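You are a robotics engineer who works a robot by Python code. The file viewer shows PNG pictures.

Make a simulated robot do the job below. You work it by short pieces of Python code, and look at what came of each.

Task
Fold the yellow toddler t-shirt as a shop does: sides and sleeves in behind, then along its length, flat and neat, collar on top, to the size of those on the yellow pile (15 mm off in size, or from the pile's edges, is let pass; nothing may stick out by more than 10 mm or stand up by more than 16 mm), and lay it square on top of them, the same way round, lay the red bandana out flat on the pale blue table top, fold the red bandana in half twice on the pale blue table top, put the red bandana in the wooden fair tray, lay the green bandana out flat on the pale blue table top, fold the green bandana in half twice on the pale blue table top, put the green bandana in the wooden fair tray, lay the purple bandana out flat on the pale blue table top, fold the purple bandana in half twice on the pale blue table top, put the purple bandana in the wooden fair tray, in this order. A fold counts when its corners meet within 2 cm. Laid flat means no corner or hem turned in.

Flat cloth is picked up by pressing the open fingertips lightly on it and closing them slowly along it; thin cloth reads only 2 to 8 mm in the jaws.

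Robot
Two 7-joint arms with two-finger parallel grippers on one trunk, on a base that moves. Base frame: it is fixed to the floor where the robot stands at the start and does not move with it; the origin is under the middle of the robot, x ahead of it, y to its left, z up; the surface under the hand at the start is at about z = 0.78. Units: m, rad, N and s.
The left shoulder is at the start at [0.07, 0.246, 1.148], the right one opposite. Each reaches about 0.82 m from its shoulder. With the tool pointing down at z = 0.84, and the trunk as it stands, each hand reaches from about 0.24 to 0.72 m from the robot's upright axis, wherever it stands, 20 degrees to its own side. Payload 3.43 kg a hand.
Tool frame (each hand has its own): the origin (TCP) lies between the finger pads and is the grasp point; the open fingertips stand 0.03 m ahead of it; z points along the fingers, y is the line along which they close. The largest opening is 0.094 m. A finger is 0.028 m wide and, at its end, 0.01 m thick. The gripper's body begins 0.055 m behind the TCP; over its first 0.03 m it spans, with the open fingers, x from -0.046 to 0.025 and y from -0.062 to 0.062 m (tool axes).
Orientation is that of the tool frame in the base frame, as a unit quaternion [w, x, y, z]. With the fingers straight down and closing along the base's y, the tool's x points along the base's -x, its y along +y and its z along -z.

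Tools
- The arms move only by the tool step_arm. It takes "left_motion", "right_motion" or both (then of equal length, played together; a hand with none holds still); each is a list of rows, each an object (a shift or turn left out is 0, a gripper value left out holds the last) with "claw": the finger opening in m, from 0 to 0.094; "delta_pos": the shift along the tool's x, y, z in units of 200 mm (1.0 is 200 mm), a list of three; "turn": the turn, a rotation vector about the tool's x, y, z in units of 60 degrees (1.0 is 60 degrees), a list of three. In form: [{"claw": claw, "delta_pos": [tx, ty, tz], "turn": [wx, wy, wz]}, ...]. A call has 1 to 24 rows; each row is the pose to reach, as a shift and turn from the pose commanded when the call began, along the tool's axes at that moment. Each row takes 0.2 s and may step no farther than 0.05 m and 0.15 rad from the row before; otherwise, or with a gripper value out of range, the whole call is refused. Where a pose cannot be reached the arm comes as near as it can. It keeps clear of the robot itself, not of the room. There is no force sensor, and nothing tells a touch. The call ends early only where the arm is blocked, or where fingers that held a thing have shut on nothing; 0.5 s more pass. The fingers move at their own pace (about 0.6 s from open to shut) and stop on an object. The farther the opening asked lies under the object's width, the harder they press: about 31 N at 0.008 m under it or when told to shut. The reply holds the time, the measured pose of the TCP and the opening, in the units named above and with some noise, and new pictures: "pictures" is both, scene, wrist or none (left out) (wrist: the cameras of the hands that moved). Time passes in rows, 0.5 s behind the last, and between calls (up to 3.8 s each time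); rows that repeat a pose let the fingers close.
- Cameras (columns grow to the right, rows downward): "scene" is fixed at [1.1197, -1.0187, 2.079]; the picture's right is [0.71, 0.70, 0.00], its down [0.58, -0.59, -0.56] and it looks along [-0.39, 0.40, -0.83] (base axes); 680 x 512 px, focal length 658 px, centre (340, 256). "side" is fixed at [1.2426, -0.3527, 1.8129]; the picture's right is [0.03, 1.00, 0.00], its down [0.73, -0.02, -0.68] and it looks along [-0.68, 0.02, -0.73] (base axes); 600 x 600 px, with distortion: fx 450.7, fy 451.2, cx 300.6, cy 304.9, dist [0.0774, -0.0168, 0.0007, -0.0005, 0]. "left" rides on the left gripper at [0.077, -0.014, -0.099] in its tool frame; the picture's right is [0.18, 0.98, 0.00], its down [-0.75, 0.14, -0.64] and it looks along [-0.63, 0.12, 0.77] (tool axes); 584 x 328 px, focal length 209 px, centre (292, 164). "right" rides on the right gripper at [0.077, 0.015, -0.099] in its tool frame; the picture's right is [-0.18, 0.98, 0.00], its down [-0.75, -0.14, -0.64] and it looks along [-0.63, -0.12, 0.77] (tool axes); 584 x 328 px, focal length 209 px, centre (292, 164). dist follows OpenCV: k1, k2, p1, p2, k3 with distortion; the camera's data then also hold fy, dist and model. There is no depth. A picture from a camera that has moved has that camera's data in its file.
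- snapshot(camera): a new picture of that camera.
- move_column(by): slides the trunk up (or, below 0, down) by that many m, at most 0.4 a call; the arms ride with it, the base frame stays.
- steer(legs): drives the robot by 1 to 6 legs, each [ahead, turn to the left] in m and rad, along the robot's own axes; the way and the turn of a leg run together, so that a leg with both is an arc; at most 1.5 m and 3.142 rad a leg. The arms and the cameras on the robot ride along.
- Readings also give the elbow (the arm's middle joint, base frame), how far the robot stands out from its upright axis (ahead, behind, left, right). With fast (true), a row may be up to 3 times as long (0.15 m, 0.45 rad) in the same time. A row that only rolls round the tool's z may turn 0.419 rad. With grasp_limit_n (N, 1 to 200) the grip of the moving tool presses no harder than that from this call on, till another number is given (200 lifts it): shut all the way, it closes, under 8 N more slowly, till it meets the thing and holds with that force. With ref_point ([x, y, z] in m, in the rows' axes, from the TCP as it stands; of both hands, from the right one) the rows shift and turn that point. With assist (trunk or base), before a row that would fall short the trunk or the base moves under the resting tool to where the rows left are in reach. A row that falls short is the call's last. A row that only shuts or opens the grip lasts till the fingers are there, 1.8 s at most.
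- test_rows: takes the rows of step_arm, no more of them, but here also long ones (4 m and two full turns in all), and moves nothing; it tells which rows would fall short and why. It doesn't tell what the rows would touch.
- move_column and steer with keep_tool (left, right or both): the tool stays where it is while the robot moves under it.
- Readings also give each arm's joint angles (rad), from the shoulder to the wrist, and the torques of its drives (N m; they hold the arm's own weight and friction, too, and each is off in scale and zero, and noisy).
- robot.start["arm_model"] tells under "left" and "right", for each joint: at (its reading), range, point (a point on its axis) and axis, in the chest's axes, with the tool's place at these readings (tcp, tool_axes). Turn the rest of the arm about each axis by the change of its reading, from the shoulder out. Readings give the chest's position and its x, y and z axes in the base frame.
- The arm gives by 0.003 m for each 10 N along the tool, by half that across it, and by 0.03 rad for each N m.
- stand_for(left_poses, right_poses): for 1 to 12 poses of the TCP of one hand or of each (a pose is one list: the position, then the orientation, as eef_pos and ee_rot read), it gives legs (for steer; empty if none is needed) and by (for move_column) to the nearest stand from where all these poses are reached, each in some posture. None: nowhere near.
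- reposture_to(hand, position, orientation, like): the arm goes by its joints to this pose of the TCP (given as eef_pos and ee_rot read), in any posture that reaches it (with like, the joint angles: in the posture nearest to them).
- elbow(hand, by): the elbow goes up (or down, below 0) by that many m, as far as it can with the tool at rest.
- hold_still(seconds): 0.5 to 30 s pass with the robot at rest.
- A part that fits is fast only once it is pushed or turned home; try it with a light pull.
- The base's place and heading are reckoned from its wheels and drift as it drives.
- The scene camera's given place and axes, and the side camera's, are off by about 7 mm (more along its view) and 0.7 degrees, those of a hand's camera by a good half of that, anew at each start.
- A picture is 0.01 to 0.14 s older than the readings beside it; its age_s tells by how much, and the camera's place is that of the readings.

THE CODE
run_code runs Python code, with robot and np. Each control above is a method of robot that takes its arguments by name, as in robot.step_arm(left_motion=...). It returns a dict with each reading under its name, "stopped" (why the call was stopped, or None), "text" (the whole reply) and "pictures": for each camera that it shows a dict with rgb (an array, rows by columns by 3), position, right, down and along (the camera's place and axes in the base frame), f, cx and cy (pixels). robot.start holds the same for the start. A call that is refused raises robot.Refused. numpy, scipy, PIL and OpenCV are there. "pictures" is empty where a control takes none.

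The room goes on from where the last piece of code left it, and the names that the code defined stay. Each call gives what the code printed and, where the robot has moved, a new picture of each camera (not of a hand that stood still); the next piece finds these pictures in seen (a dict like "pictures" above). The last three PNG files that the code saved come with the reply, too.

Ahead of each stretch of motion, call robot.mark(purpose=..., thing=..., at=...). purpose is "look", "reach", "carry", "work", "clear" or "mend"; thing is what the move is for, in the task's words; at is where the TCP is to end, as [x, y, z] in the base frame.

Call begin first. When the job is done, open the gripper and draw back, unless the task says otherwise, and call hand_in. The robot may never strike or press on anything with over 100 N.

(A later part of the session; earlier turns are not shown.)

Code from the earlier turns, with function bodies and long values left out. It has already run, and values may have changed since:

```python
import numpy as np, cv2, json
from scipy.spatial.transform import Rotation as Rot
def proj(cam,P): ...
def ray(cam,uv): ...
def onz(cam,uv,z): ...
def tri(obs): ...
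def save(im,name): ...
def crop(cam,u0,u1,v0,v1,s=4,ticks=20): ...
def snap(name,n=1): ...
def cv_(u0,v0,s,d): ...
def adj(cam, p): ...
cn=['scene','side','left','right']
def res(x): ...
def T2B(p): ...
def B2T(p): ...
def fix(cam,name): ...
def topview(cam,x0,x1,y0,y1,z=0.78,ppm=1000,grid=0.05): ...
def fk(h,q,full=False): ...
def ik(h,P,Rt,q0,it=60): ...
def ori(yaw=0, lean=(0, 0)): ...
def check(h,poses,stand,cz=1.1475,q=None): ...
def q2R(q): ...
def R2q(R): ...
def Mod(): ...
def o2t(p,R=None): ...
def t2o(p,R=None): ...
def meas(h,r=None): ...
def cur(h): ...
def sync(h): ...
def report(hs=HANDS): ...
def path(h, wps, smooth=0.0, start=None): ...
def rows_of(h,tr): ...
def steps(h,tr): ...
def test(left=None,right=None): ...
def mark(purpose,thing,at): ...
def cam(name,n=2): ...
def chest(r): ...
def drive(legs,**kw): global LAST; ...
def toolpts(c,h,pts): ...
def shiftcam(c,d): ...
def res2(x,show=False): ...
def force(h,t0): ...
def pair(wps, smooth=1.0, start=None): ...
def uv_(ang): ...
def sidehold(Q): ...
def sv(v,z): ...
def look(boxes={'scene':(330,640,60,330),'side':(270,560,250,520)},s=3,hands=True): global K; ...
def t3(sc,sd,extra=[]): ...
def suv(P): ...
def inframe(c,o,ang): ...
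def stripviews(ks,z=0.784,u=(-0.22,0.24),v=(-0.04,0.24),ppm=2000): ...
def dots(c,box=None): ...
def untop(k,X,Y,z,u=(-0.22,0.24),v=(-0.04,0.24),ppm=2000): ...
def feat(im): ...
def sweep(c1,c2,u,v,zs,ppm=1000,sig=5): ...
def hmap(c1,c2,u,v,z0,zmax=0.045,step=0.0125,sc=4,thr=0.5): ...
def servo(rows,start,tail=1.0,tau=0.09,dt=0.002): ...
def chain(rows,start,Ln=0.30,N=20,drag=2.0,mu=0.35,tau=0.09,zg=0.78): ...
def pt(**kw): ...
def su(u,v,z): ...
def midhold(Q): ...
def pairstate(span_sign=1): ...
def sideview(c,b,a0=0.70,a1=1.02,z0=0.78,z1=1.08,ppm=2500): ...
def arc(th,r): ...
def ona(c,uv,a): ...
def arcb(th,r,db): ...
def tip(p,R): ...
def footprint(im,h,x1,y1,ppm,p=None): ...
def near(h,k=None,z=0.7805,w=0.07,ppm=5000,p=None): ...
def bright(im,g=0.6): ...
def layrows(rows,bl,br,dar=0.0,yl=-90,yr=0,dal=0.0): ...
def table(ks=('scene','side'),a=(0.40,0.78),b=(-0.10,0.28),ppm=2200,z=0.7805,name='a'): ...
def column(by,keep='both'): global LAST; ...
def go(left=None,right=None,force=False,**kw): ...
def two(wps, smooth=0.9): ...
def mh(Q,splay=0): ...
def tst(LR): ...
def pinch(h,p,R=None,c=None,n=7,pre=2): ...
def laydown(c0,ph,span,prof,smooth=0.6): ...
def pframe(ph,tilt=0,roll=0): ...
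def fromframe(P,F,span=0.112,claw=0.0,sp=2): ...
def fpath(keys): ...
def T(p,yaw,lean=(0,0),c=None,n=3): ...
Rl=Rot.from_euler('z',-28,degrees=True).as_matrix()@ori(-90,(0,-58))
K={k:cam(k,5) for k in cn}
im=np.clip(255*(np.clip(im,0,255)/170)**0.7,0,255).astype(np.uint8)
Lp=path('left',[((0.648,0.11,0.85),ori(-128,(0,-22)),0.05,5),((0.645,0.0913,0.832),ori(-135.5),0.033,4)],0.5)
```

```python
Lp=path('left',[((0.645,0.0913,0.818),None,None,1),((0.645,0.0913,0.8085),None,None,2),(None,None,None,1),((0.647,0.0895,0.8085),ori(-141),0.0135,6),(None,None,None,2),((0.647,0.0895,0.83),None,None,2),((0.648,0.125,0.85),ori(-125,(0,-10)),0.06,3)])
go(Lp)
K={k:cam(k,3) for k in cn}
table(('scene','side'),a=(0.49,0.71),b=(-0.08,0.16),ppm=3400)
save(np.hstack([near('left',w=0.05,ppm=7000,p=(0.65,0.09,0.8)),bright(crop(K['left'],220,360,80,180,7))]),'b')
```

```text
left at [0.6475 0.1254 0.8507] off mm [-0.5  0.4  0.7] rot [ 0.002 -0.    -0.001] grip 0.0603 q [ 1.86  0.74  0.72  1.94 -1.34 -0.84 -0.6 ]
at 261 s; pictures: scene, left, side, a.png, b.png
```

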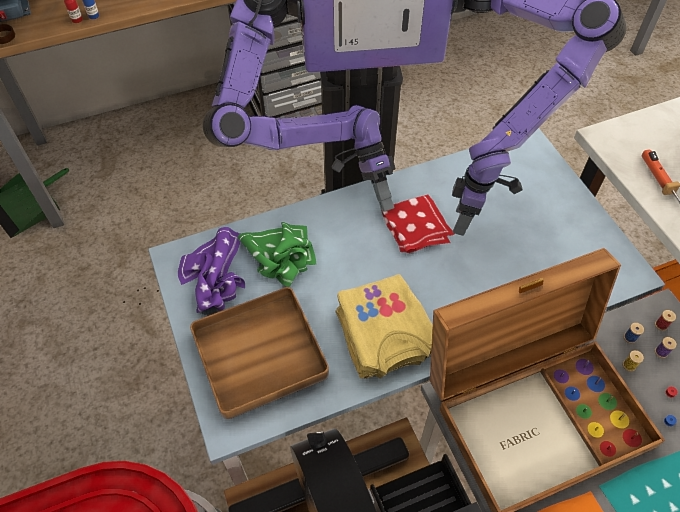

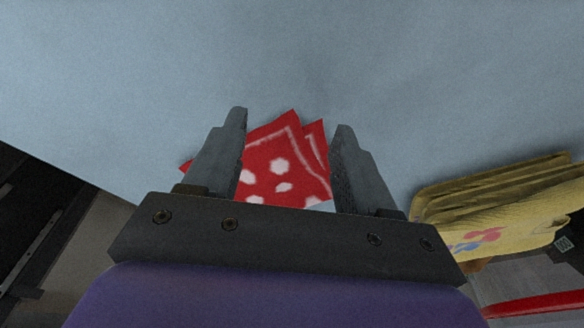

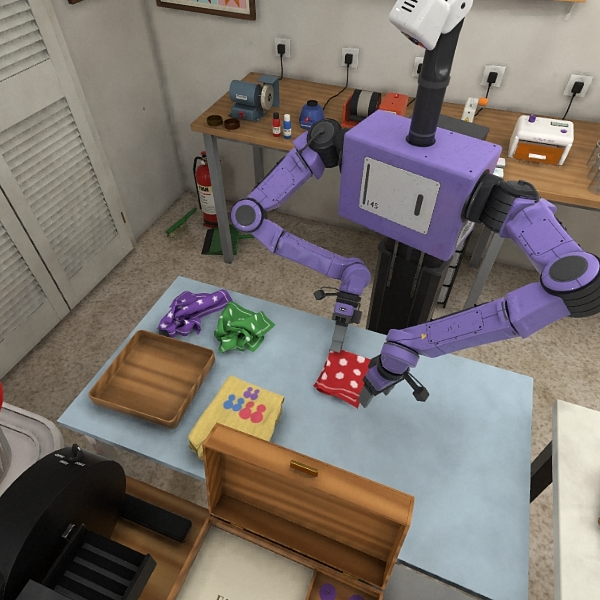

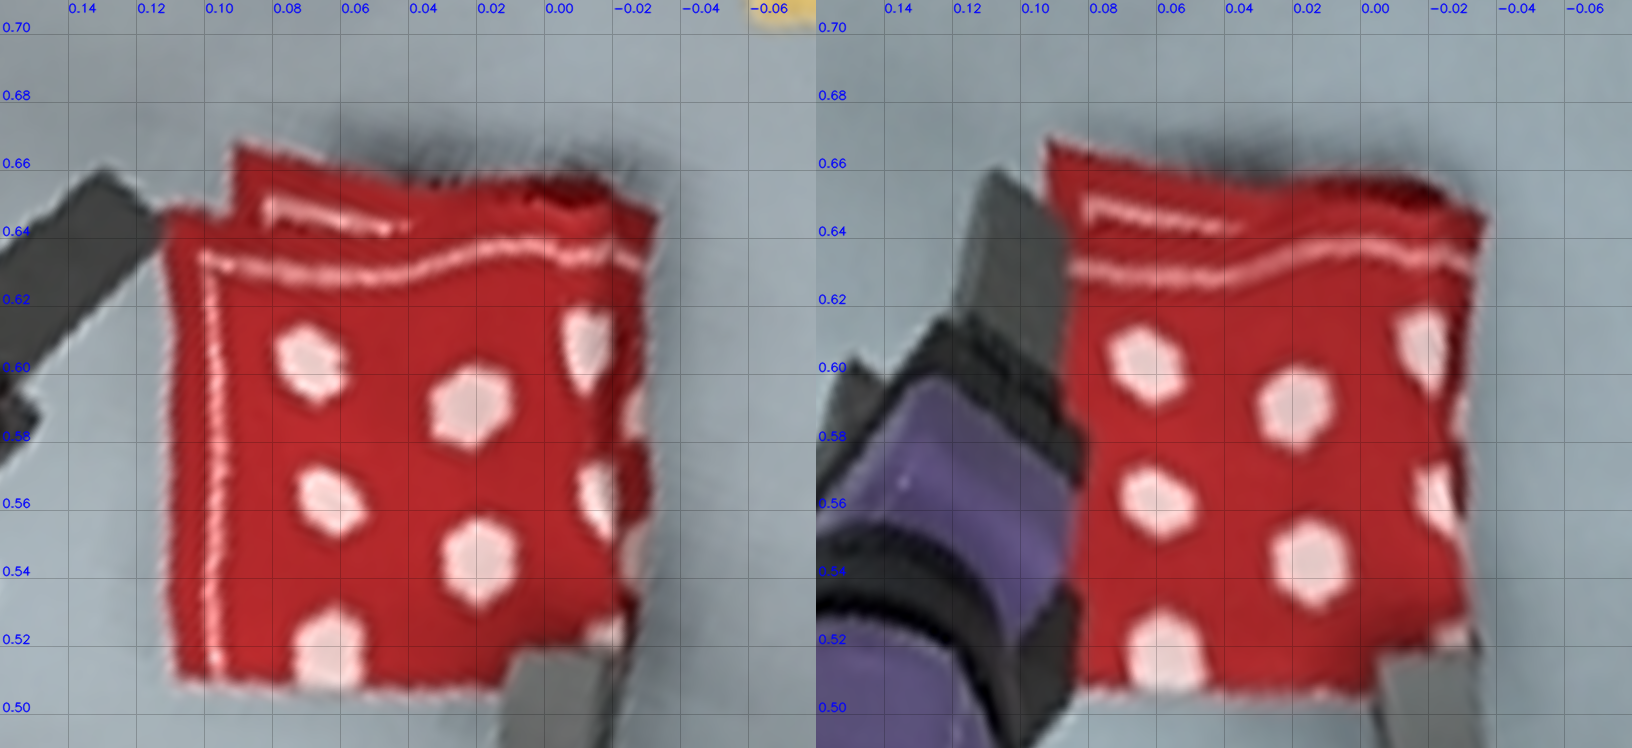

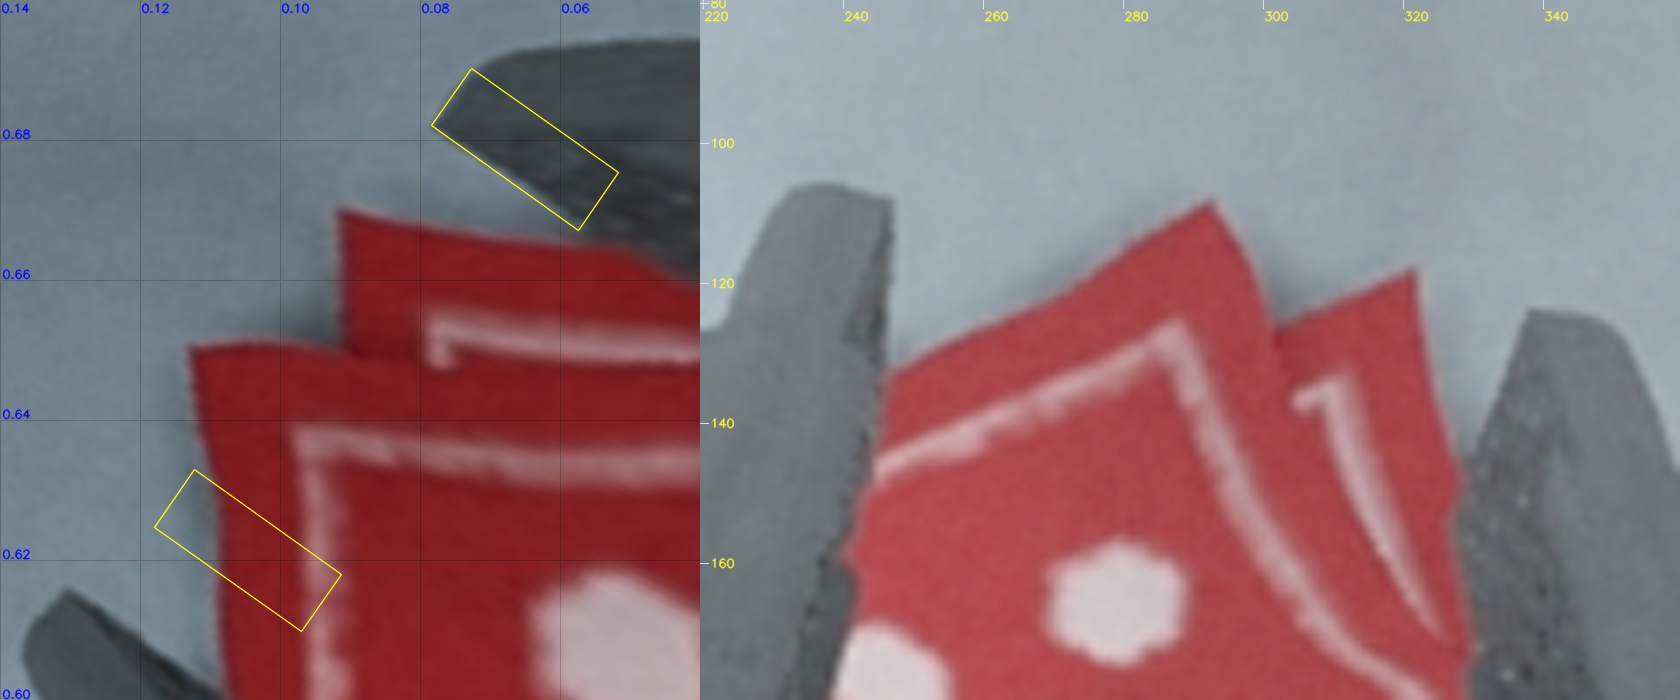

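```python
mark('mend','red bandana',(0.643,-0.02,0.82))
Lp=path('left',[((0.648,0.06,0.868),ori(-150,(0,-3)),0.05,4),((0.645,-0.018,0.858),ori(-180),0.04,5)],0.6)
go(Lp)
K={k:cam(k,4) for k in cn}
save(np.hstack([near('left',w=0.05,ppm=7000,z=0.795),bright(crop(K['left'],220,360,60,160,7))]),'b')
save(hmap(K['side'],K['scene'],(0.56,0.68),(-0.06,0.04),0.780,zmax=0.04,step=0.008,sc=7),'a')
```

```text
left at [ 0.645  -0.0177  0.8583] off mm [-0.   0.3  0.3] rot [0.004 0.003 0.003] grip 0.0403 q [ 1.69  0.25  0.97  1.56 -1.1  -1.18 -1.31]
at 264 s; pictures: scene, left, side, b.png, a.png
```

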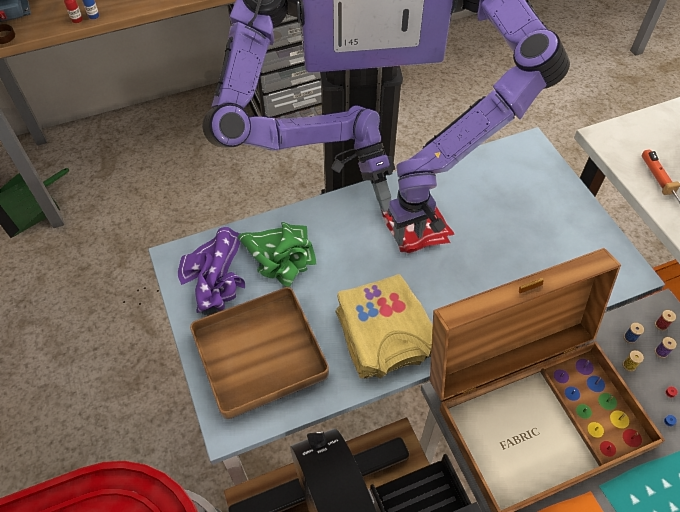

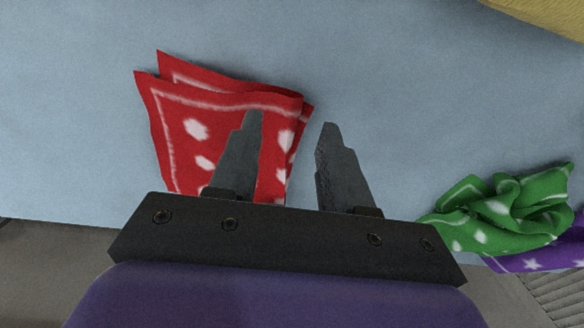

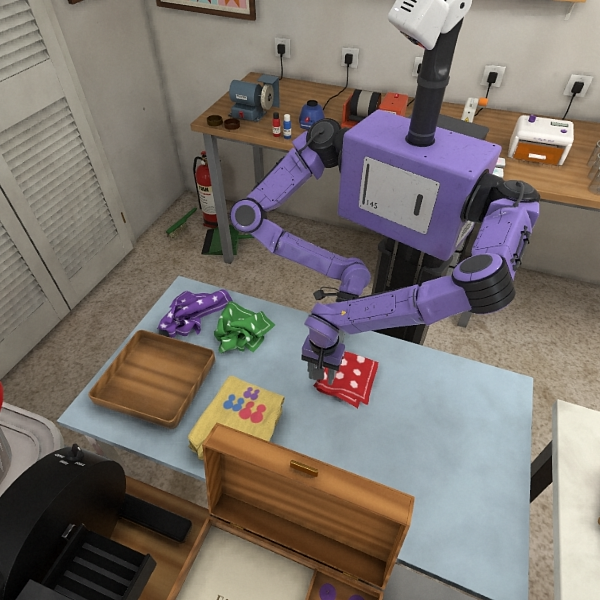

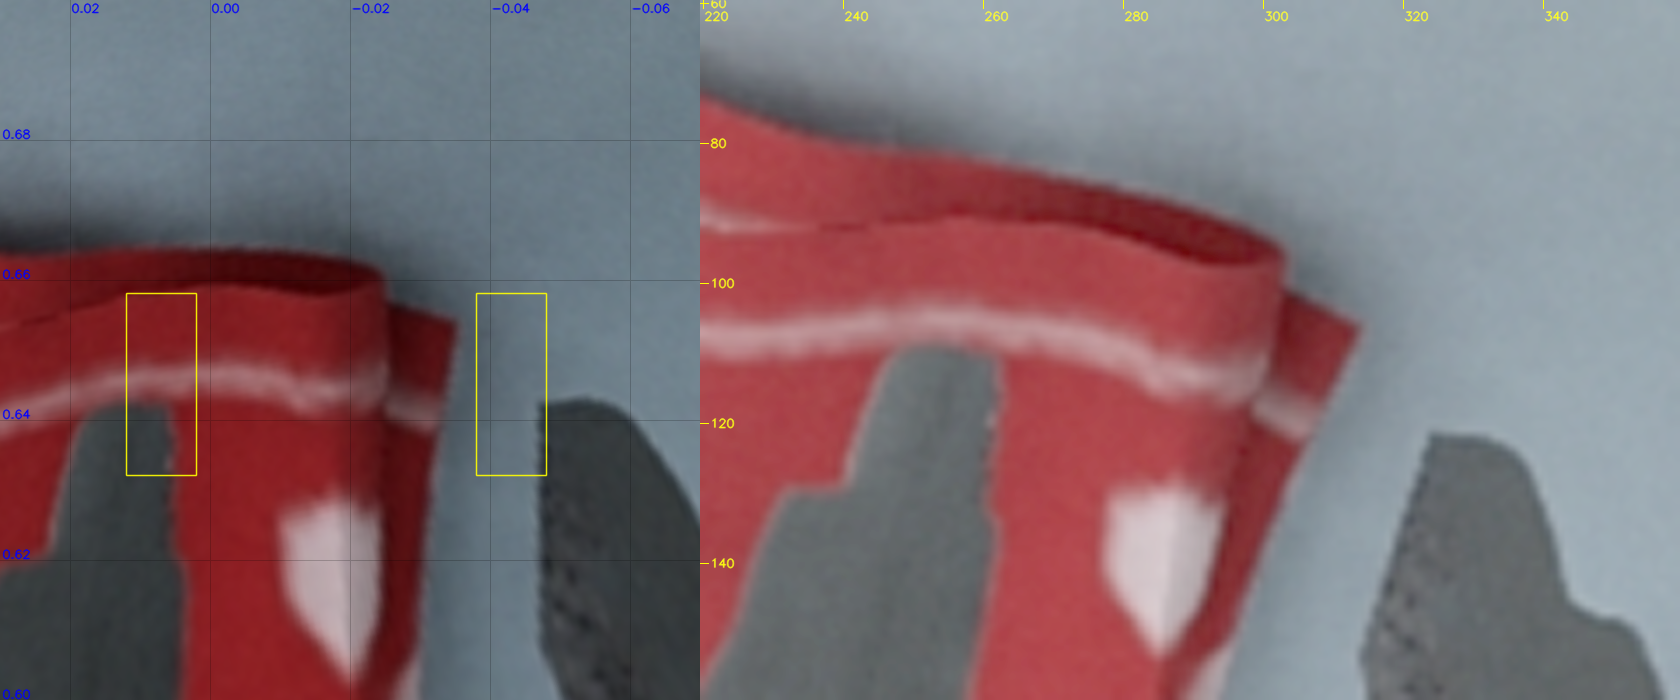

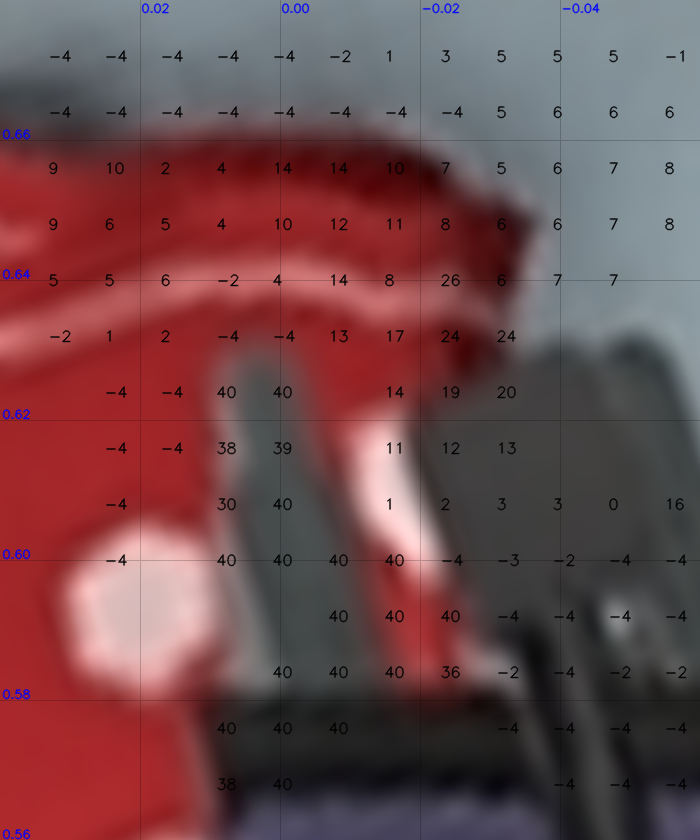

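```python
Lp=path('left',[((0.644,-0.0155,0.83),None,0.034,2),((0.644,-0.0155,0.8172),None,None,2),(None,None,0.0,7),((0.640,-0.0155,0.845),None,None,3)])
go(Lp)
K={k:cam(k,3) for k in cn}
save(np.hstack([crop(K['scene'],370,470,180,280,7),bright(crop(K['left'],220,360,50,150,7))]),'b')
save(bright(crop(K['right'],180,340,40,200,5)),'a')
```

```text
left at [ 0.6401 -0.0151  0.8453] off mm [0.1 0.4 0.3] rot [0.004 0.003 0.002] grip 0.0026 q [ 1.67  0.25  0.95  1.56 -1.13 -1.15 -1.3 ]
at 273 s; pictures: scene, left, side, b.png, a.png
```

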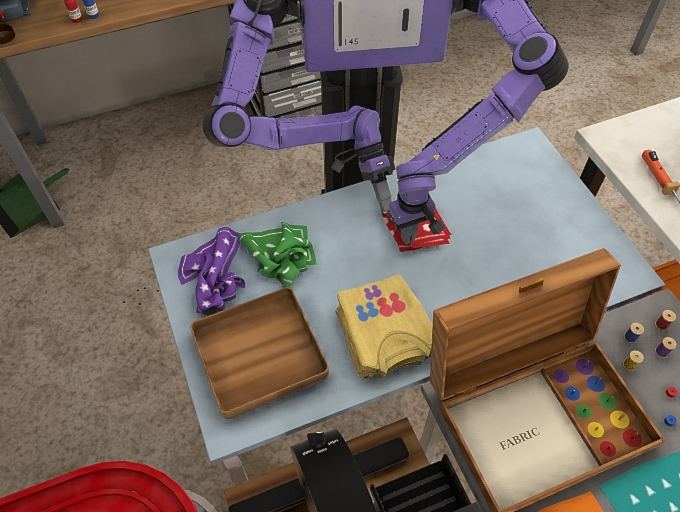

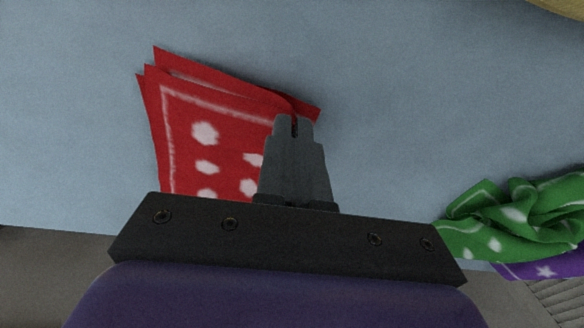

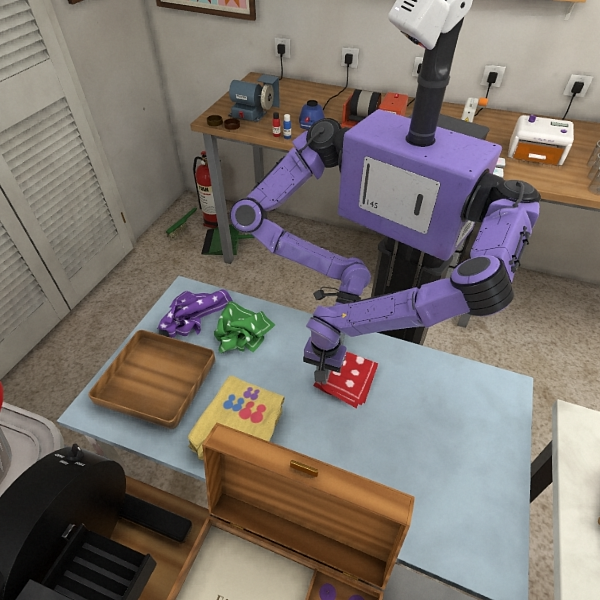

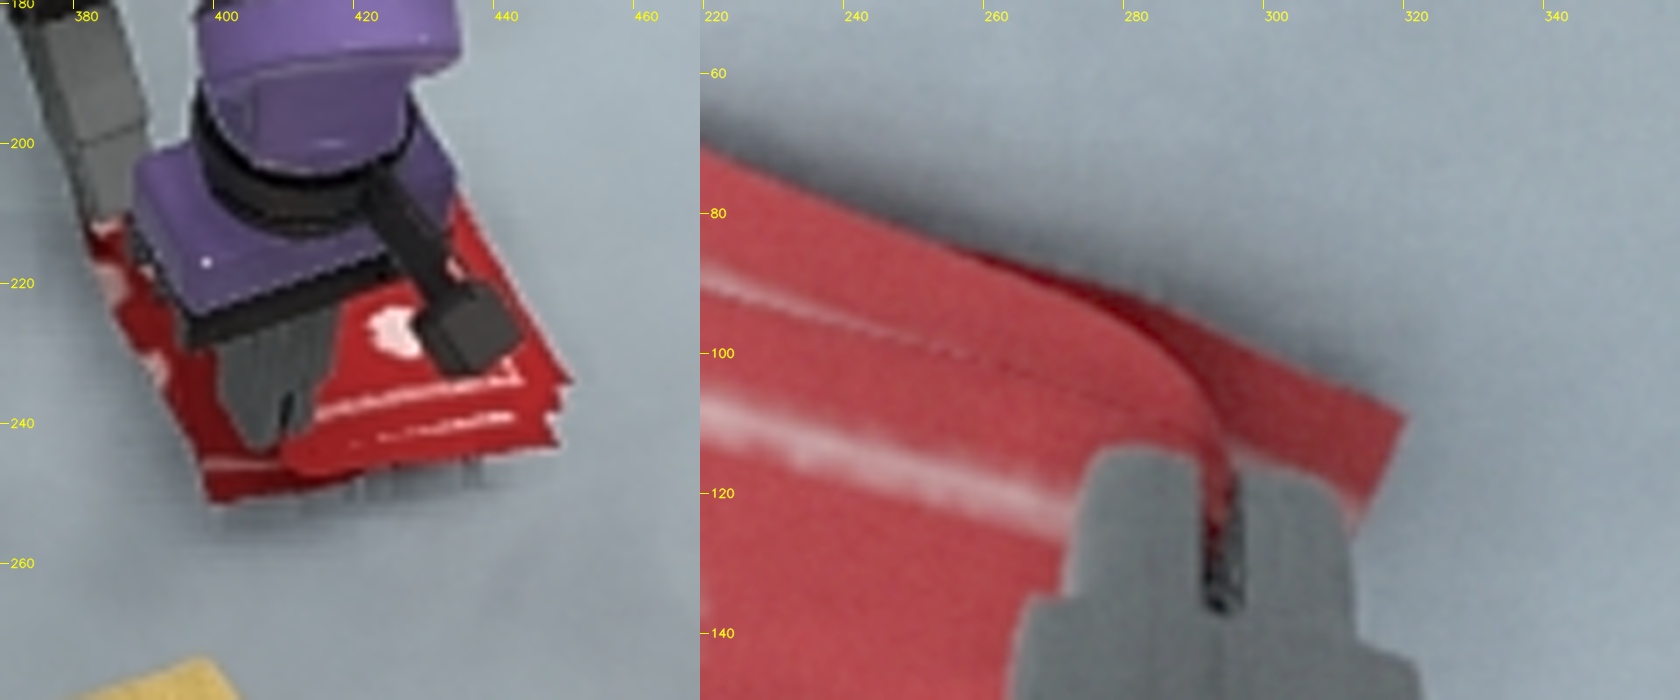

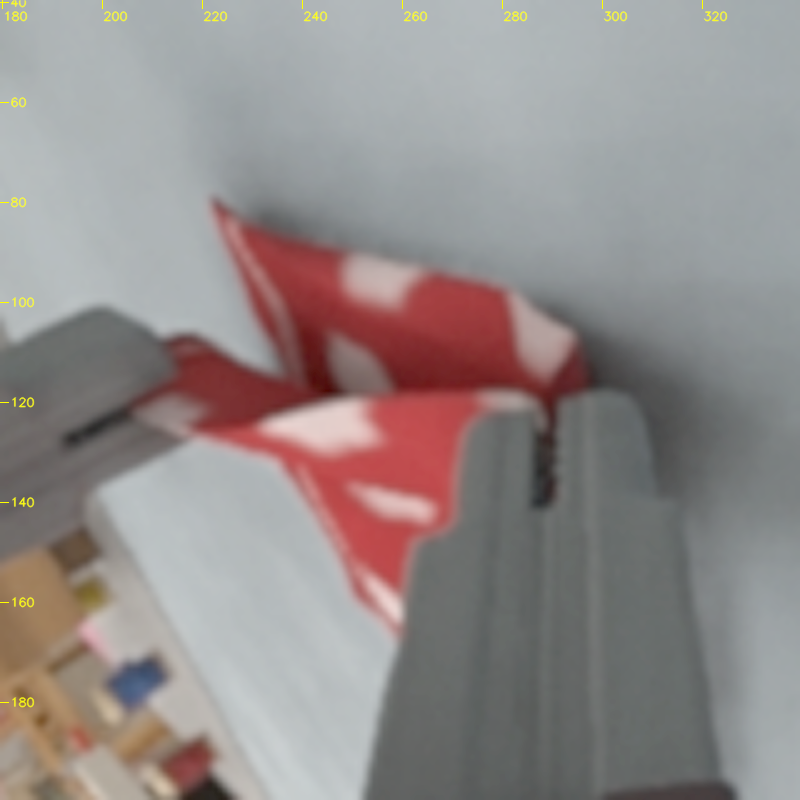

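```python
save(np.hstack([topview(K[k],0.58,0.70,0.03,0.15,0.782,4600,0.01) for k in ('left','scene','side')]),'a')
save(bright(crop(K['left'],120,220,35,110,14)),'b')
```

```text
at 273 s; pictures: a.png, b.png
```

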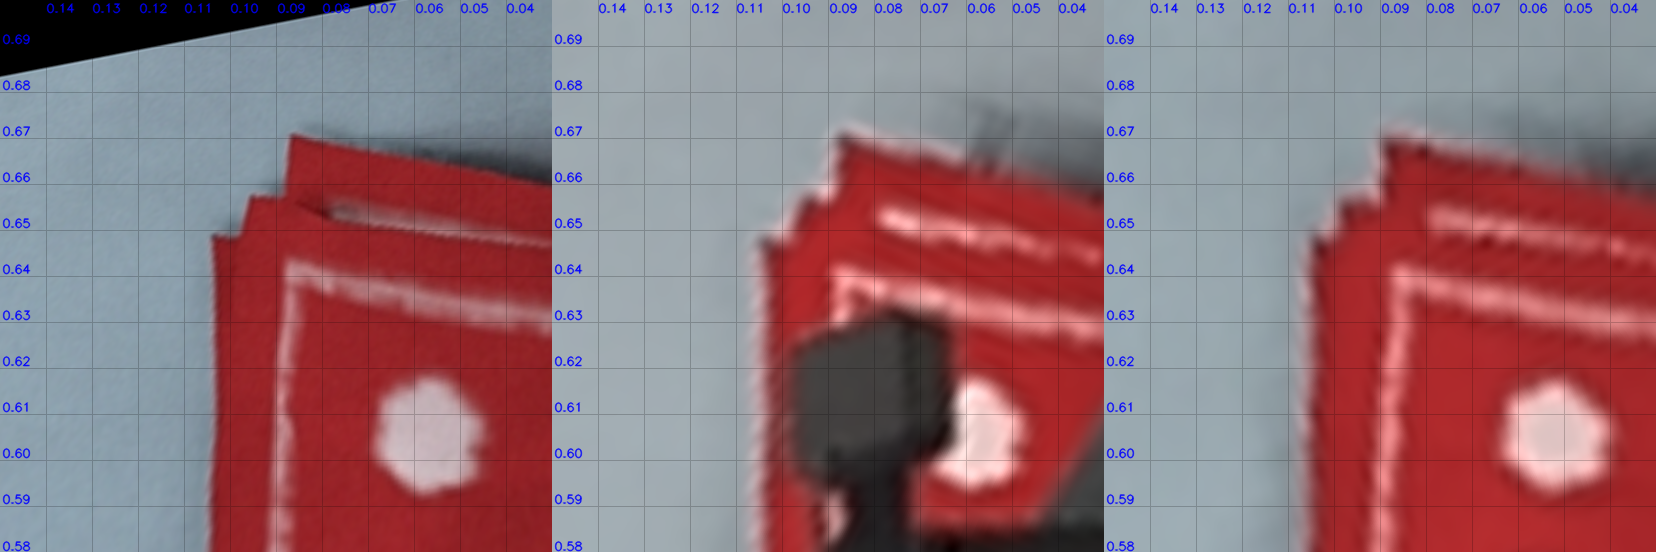

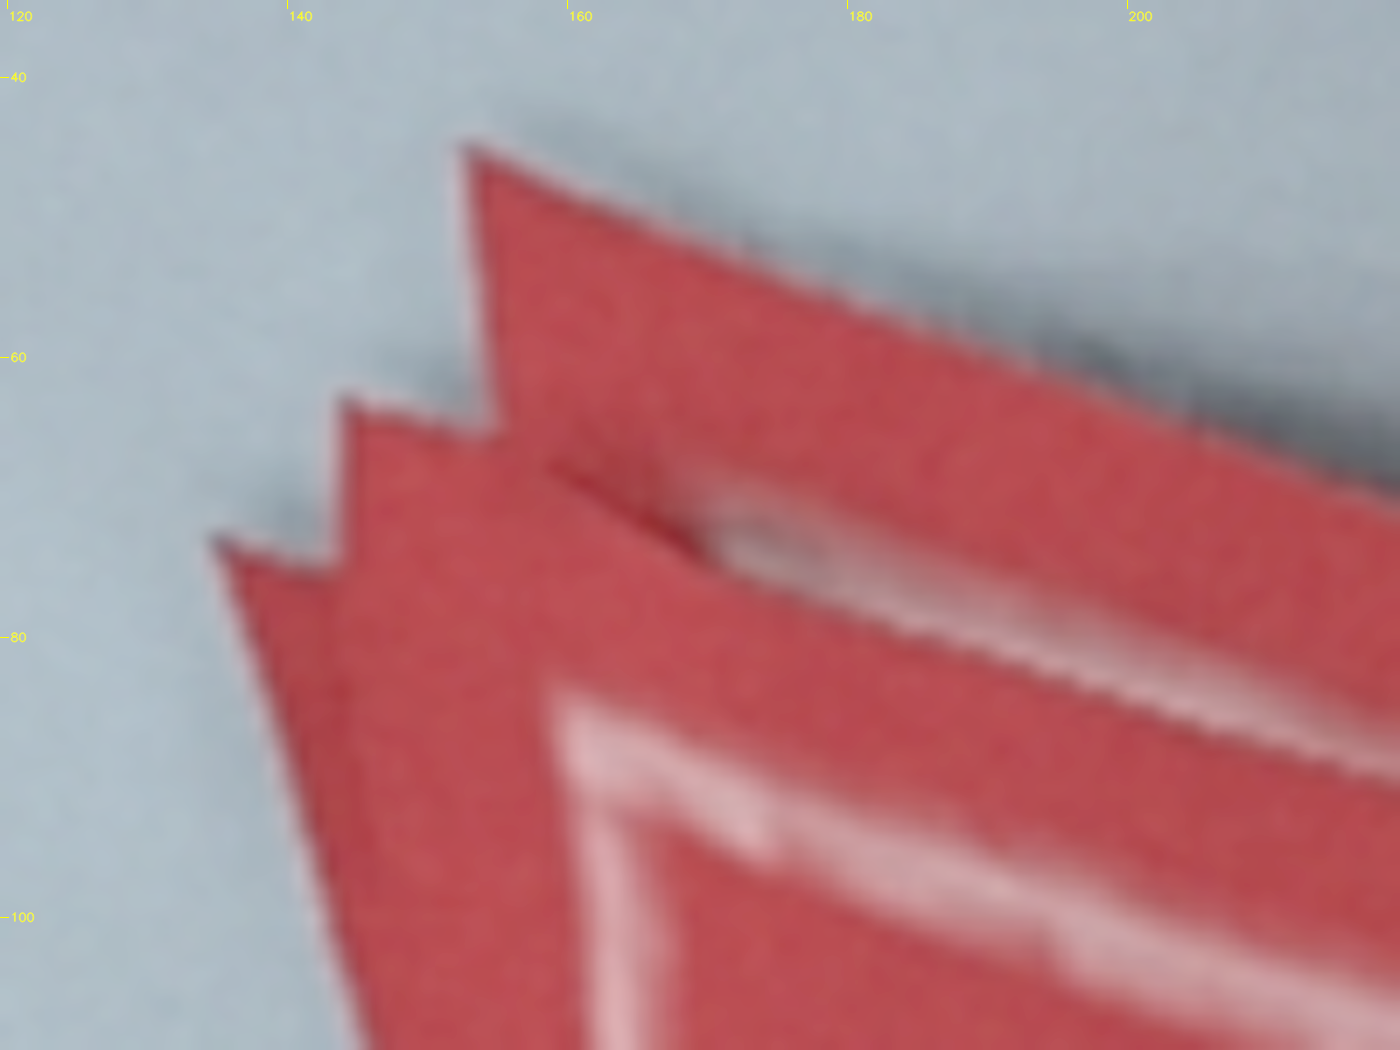

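```python
mark('mend','red bandana',(0.64,-0.08,0.82))
Rp=path('right',[T((0.53,-0.016,0.798),90,(47,2),0.018,3),T((0.503,-0.018,0.804),90,(46,2),0.018,3)])
def RZ(a): return Rot.from_euler('z',a,degrees=True).as_matrix()
Rs=lambda a,t=47:RZ(a)@ori(90,(t,0))
Rp+=path('right',[(tip((0.515,-0.06,0.83),Rs(25)),Rs(25),0.025,4),(tip((0.59,-0.085,0.825),Rs(62)),Rs(62),0.03,5),(tip((0.636,-0.075,0.808),Rs(90)),Rs(90),0.03,4)],0.7,start=Rp[-1])
Lp=path('left',[(None,None,0.0,7),((0.612,0.035,0.898),ori(-165),0.0,6)],0.6)
print(Rp[-1][0]+Rp[-1][1]@np.array([0.077,0.015,-0.099]))
go(Lp,Rp)
K={k:cam(k,3) for k in cn}
save(np.hstack([crop(K['scene'],350,470,170,280,7),crop(K['side'],280,400,320,430,7)]),'b')
save(bright(crop(K['right'],180,360,40,200,6)),'a')
```

```text
[ 0.713      -0.1795746   0.88500748]
Traceback (most recent call last):
  File "code116", line 8, in <module>
    go(Lp,Rp)
    ~~^^^^^^^
  File "code64", line 12, in go
    if 'every row is in reach' not in r['text']: raise RuntimeError(r['text'])
                                                 ^^^^^^^^^^^^^^^^^^^^^^^^^^^^^
RuntimeError: right hand would fall short: row 10, 11, 12, 13, 14, 15, 16, 17, 18, 19 (row 10: joint 5 at its end (1 is at the shoulder); short by 0.01 m and 0.087 rad; another posture of the arm reaches the last pose; with assist the robot looks for a place from which the rows are in reach)
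at 273 s; pictures: scene, side
```

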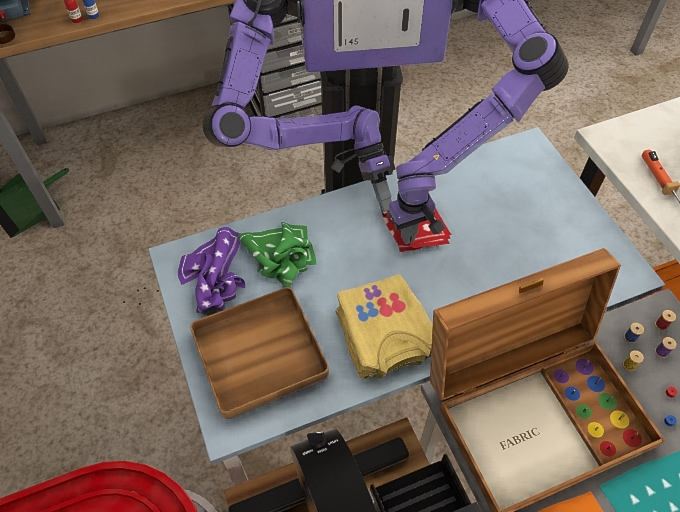

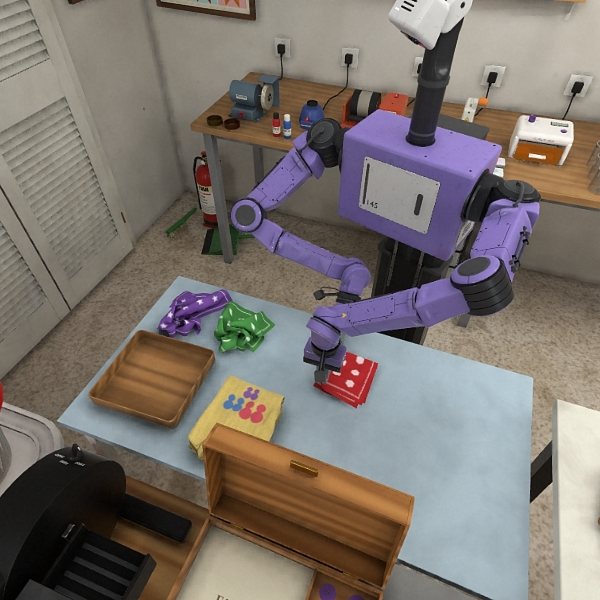

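```python
def t1(h,P):
    n=len(P);idx=list(range(n)) if n<=24 else sorted(set(np.linspace(0,n-1,24).astype(int)))
    return robot.test_rows(**{h+'_motion':rows_of(h,[P[i] for i in idx])})['text'][:330]
base=path('right',[T((0.53,-0.016,0.798),90,(47,2),0.018,3),T((0.503,-0.018,0.804),90,(46,2),0.018,3)])
for tm,te in[(15,47),(0,47),(15,35),(0,35)]:
    Rp=base+path('right',[(tip((0.515,-0.05,0.835),Rs(10,28)),Rs(10,28),0.025,3),(tip((0.58,-0.09,0.835),Rs(50,tm)),Rs(50,tm),0.03,6),(tip((0.636,-0.075,0.808),Rs(90,te)),Rs(90,te),0.03,8)],0.7,start=base[-1])
    print(tm,te,t1('right',Rp))
```

```text
15 47 every row is in reach
0 47 every row is in reach
15 35 every row is in reach
0 35 every row is in reach
at 273 s; pictures: scene, side
```

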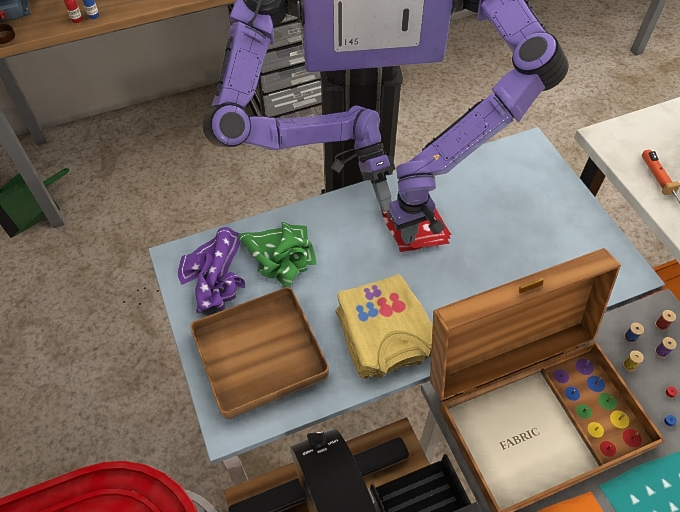

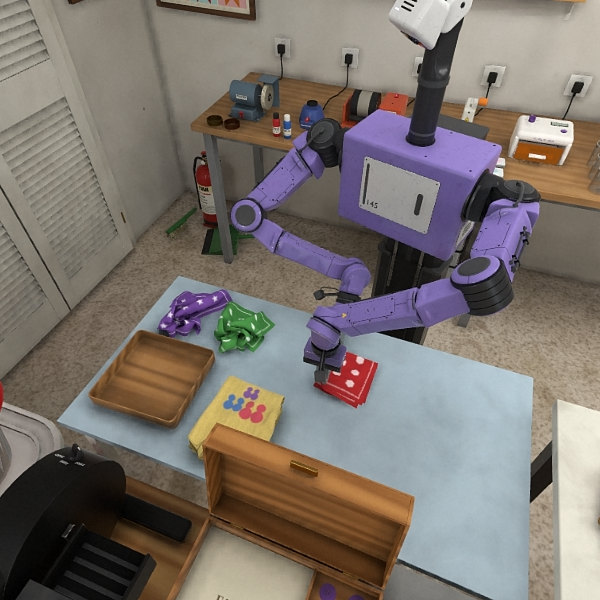

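```python
Rp=base+path('right',[(tip((0.515,-0.055,0.835),Rs(10,28)),Rs(10,28),0.025,3),(tip((0.58,-0.10,0.835),Rs(50,18)),Rs(50,18),0.03,6),(tip((0.636,-0.075,0.808),Rs(90,47)),Rs(90,47),0.03,8)],0.7,start=base[-1])
Lp=path('left',[(None,None,0.0,6),((0.612,0.035,0.898),ori(-165),0.0,6)],0.6)
go(Lp,Rp)
K={k:cam(k,3) for k in cn}
save(np.hstack([crop(K['scene'],350,470,170,280,7),crop(K['side'],280,400,320,430,7)]),'b')
save(bright(crop(K['right'],180,360,40,200,6)),'a')
```

```text
left at [0.6123 0.0357 0.8986] off mm [0.3 0.7 0.6] rot [-0.001  0.004 -0.004] grip 0.0026 q [ 1.88  0.42  0.89  1.88 -1.12 -1.14 -0.98]
right at [ 0.6346 -0.0975  0.8298] off mm [-1.4 -0.5  1.3] rot [ 0.002 -0.003 -0.005] grip 0.0284 q [ 1.07  0.6   1.57  1.35 -0.74 -1.09 -2.75]
at 278 s; pictures: scene, right, left, side, b.png, a.png
```

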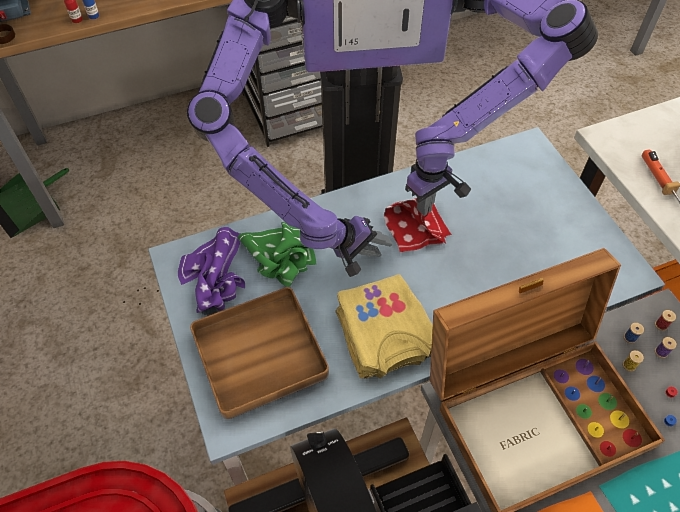

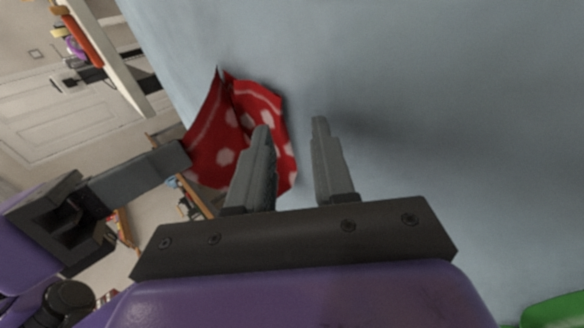

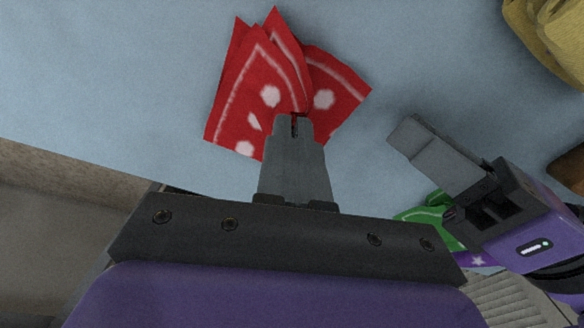

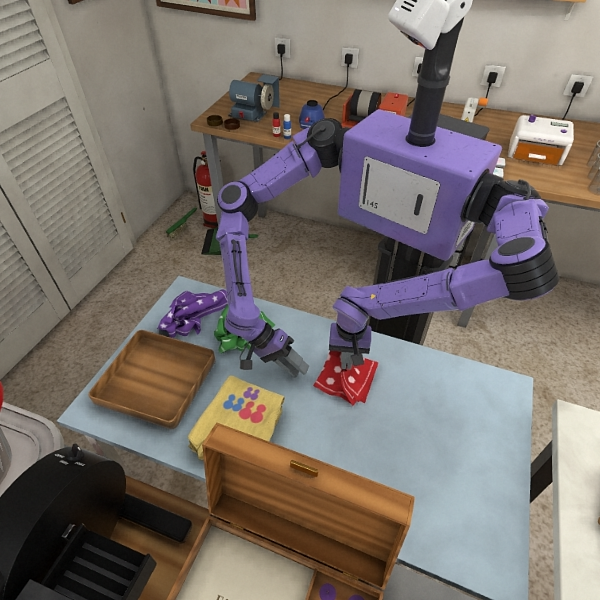

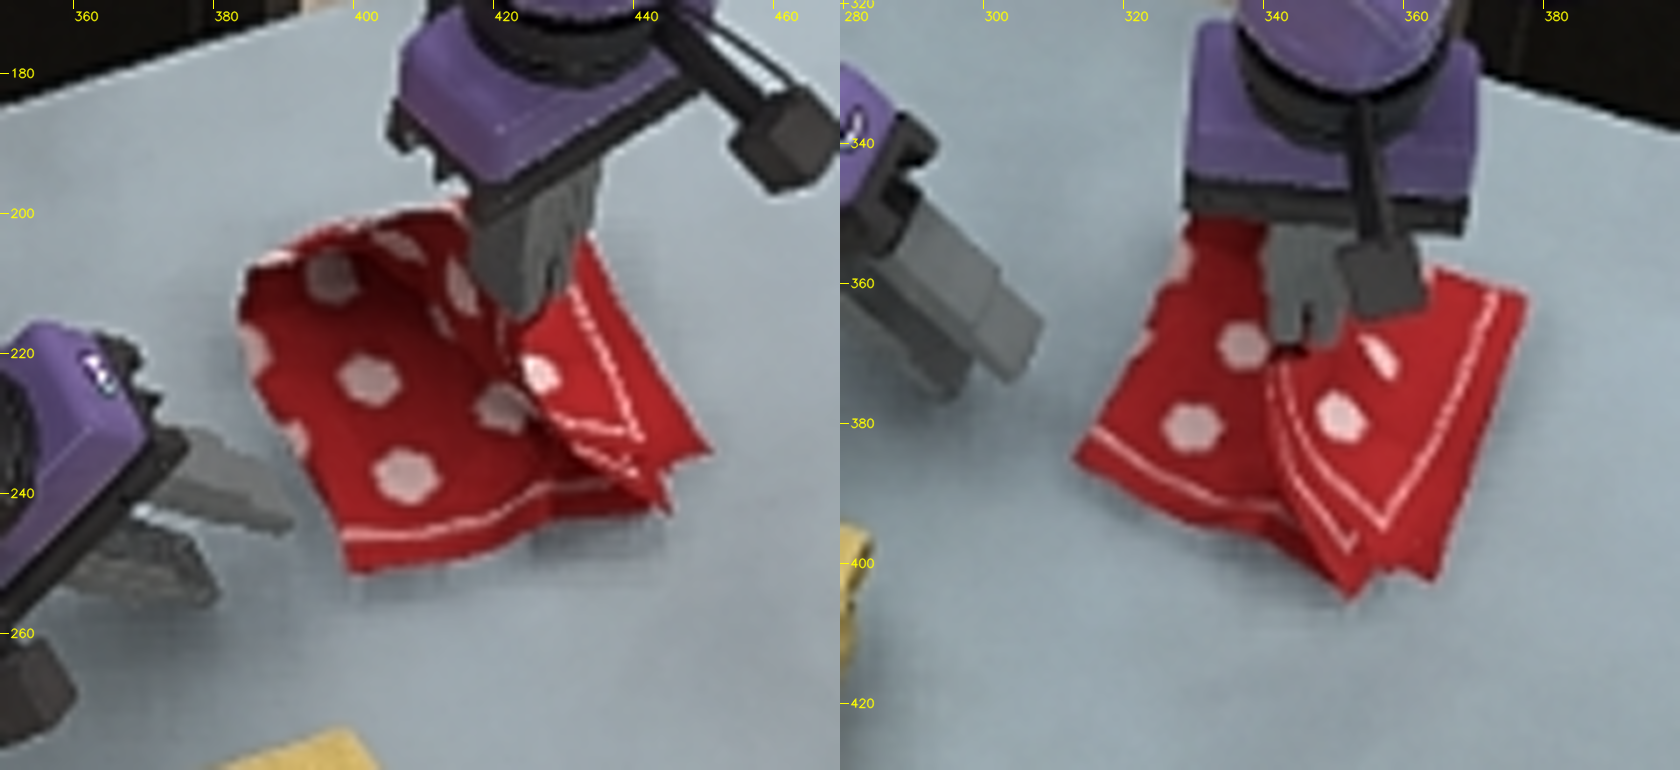

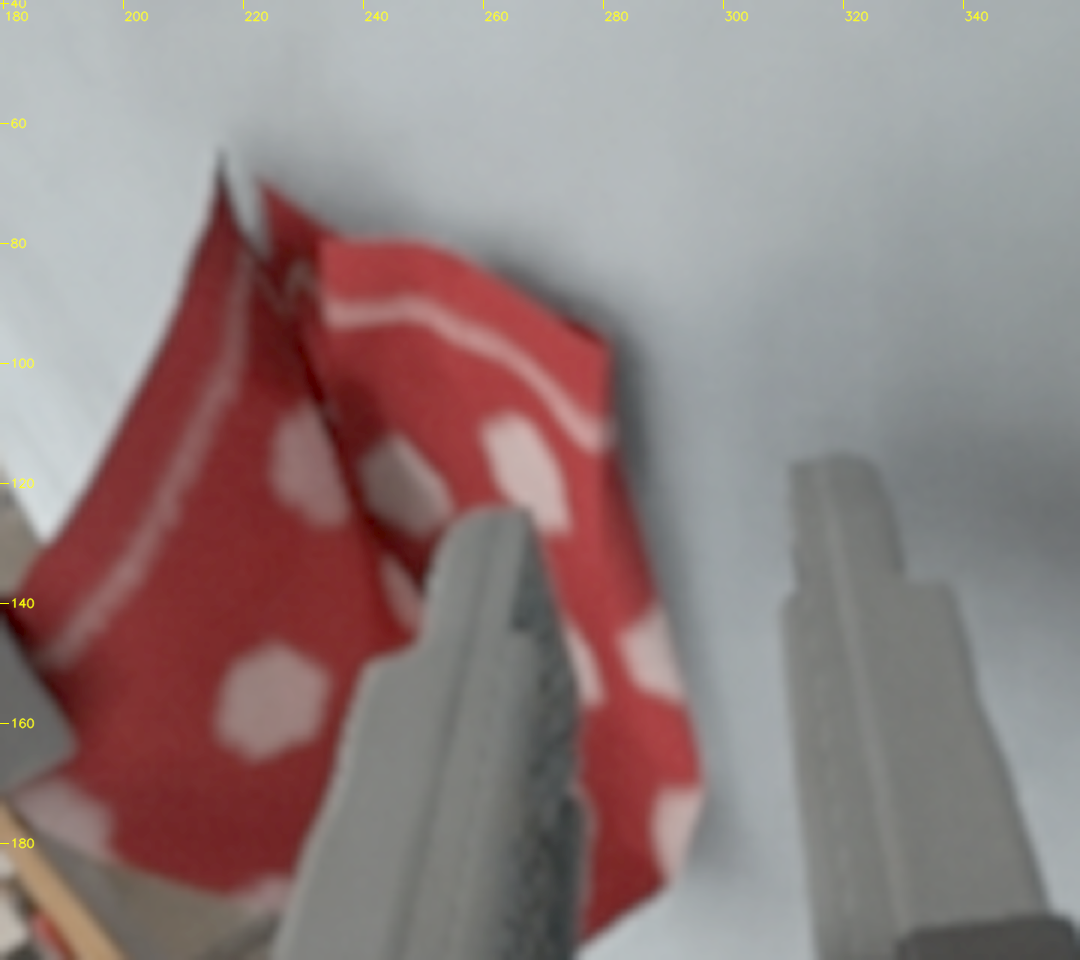

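```python
save(np.hstack([bright(crop(K['left'],200,400,0,160,5))]),'a')
print(tri([(K['right'],(281,96.5)),(K['left'],(372.5,90))]))
print(tri([(K['right'],(281,96.5)),(K['side'],(313,385.5))]))
print(tri([(K['scene'],(399.5,251.5)),(K['side'],(313,385.5))]))
print(tri([(K['right'],(281,96.5)),(K['left'],(372.5,90)),(K['scene'],(399.5,251.5)),(K['side'],(313,385.5))]))
print('L3 corner',onz(K['right'],(222,70),0.783))
pc,R,c=cur('right')
for nm,q in[('lower inner tip',(0.013,0.0142,0.03)),('lower outer tip',(0.013,0.0242,0.03)),('upper inner',(0.013,-0.0142,0.03))]:
    P=pc+R@np.array(q);print(nm,P,proj(K['right'],P))
```

```text
(array([ 0.64824472, -0.03923906,  0.78381499]), [array([-0. , -0.3]), array([-0.1,  0.3])])
(array([ 0.64722686, -0.03753577,  0.78260998]), [array([ 0., -0.]), array([ 0., -0.])])
(array([ 0.64857971, -0.03696779,  0.78569544]), [array([0.1, 0.2]), array([ 0.1, -0.2])])
(array([ 0.64799893, -0.03778712,  0.78423872]), [array([-1.4, -0.1]), array([-1.3,  0. ]), array([-0.4,  0.5]), array([-0.2, -0.1])])
L3 corner [0.66164554 0.06328349 0.783     ]
lower inner tip [ 0.649      -0.08468438  0.79761478] [307.63624841 113.51967719]
lower outer tip [ 0.649      -0.09150436  0.79030124] [322.41553118 111.14086028]
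upper inner [ 0.649      -0.06531562  0.81838522] [266.9873169  120.06237397]
at 278 s; pictures: a.png
```

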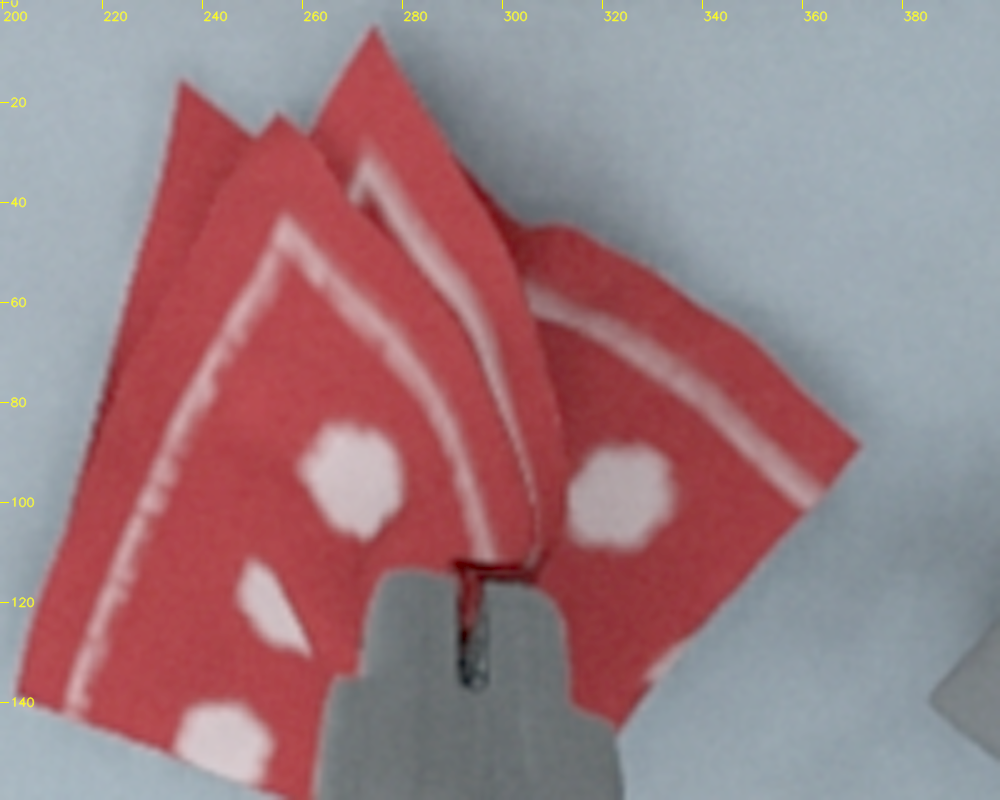

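```python
mark('mend','red bandana',(0.66,0.14,1.13))
Rg=ori(90,(0,62))
Lp=path('left',[T((0.60,0.06,0.95),-140,(0,0),0.0,4),T((0.62,0.11,1.05),-108,(0,12),0.0,5),T((0.655,0.15,1.105),-90,(0,22),0.0,5)],0.8)
Rp=path('right',[(tip((0.636,-0.075,0.83),Rs(90,47)),Rs(90,47),0.04,2),(tip((0.645,-0.02,0.875),Rg),Rg,0.06,12)],0.6)
go(Lp,Rp)
robot.hold_still(seconds=0.8)
K={k:cam(k,1) for k in cn}
save(np.hstack([crop(K['scene'],380,540,120,290,5),crop(K['side'],290,450,280,450,5)]),'b')
save(np.hstack([bright(crop(K['right'],190,390,0,220,4)),bright(crop(K['left'],190,390,0,220,4))]),'a')
```

```text
left at [0.6554 0.1386 1.1332] off mm [ 0.4 -0.1  0.4] rot [-0.002  0.     0.002] grip 0.0026 q [ 2.62  0.34  0.63  1.84 -0.28 -1.74  0.07]
right at [ 0.6444 -0.0473  0.8902] off mm [-0.6 -0.8  1.1] rot [-0.001 -0.002 -0.003] grip 0.0603 q [ 1.25  0.55  1.36  1.36 -0.24 -1.   -1.45]
at 284 s; pictures: scene, right, left, side, b.png, a.png
```

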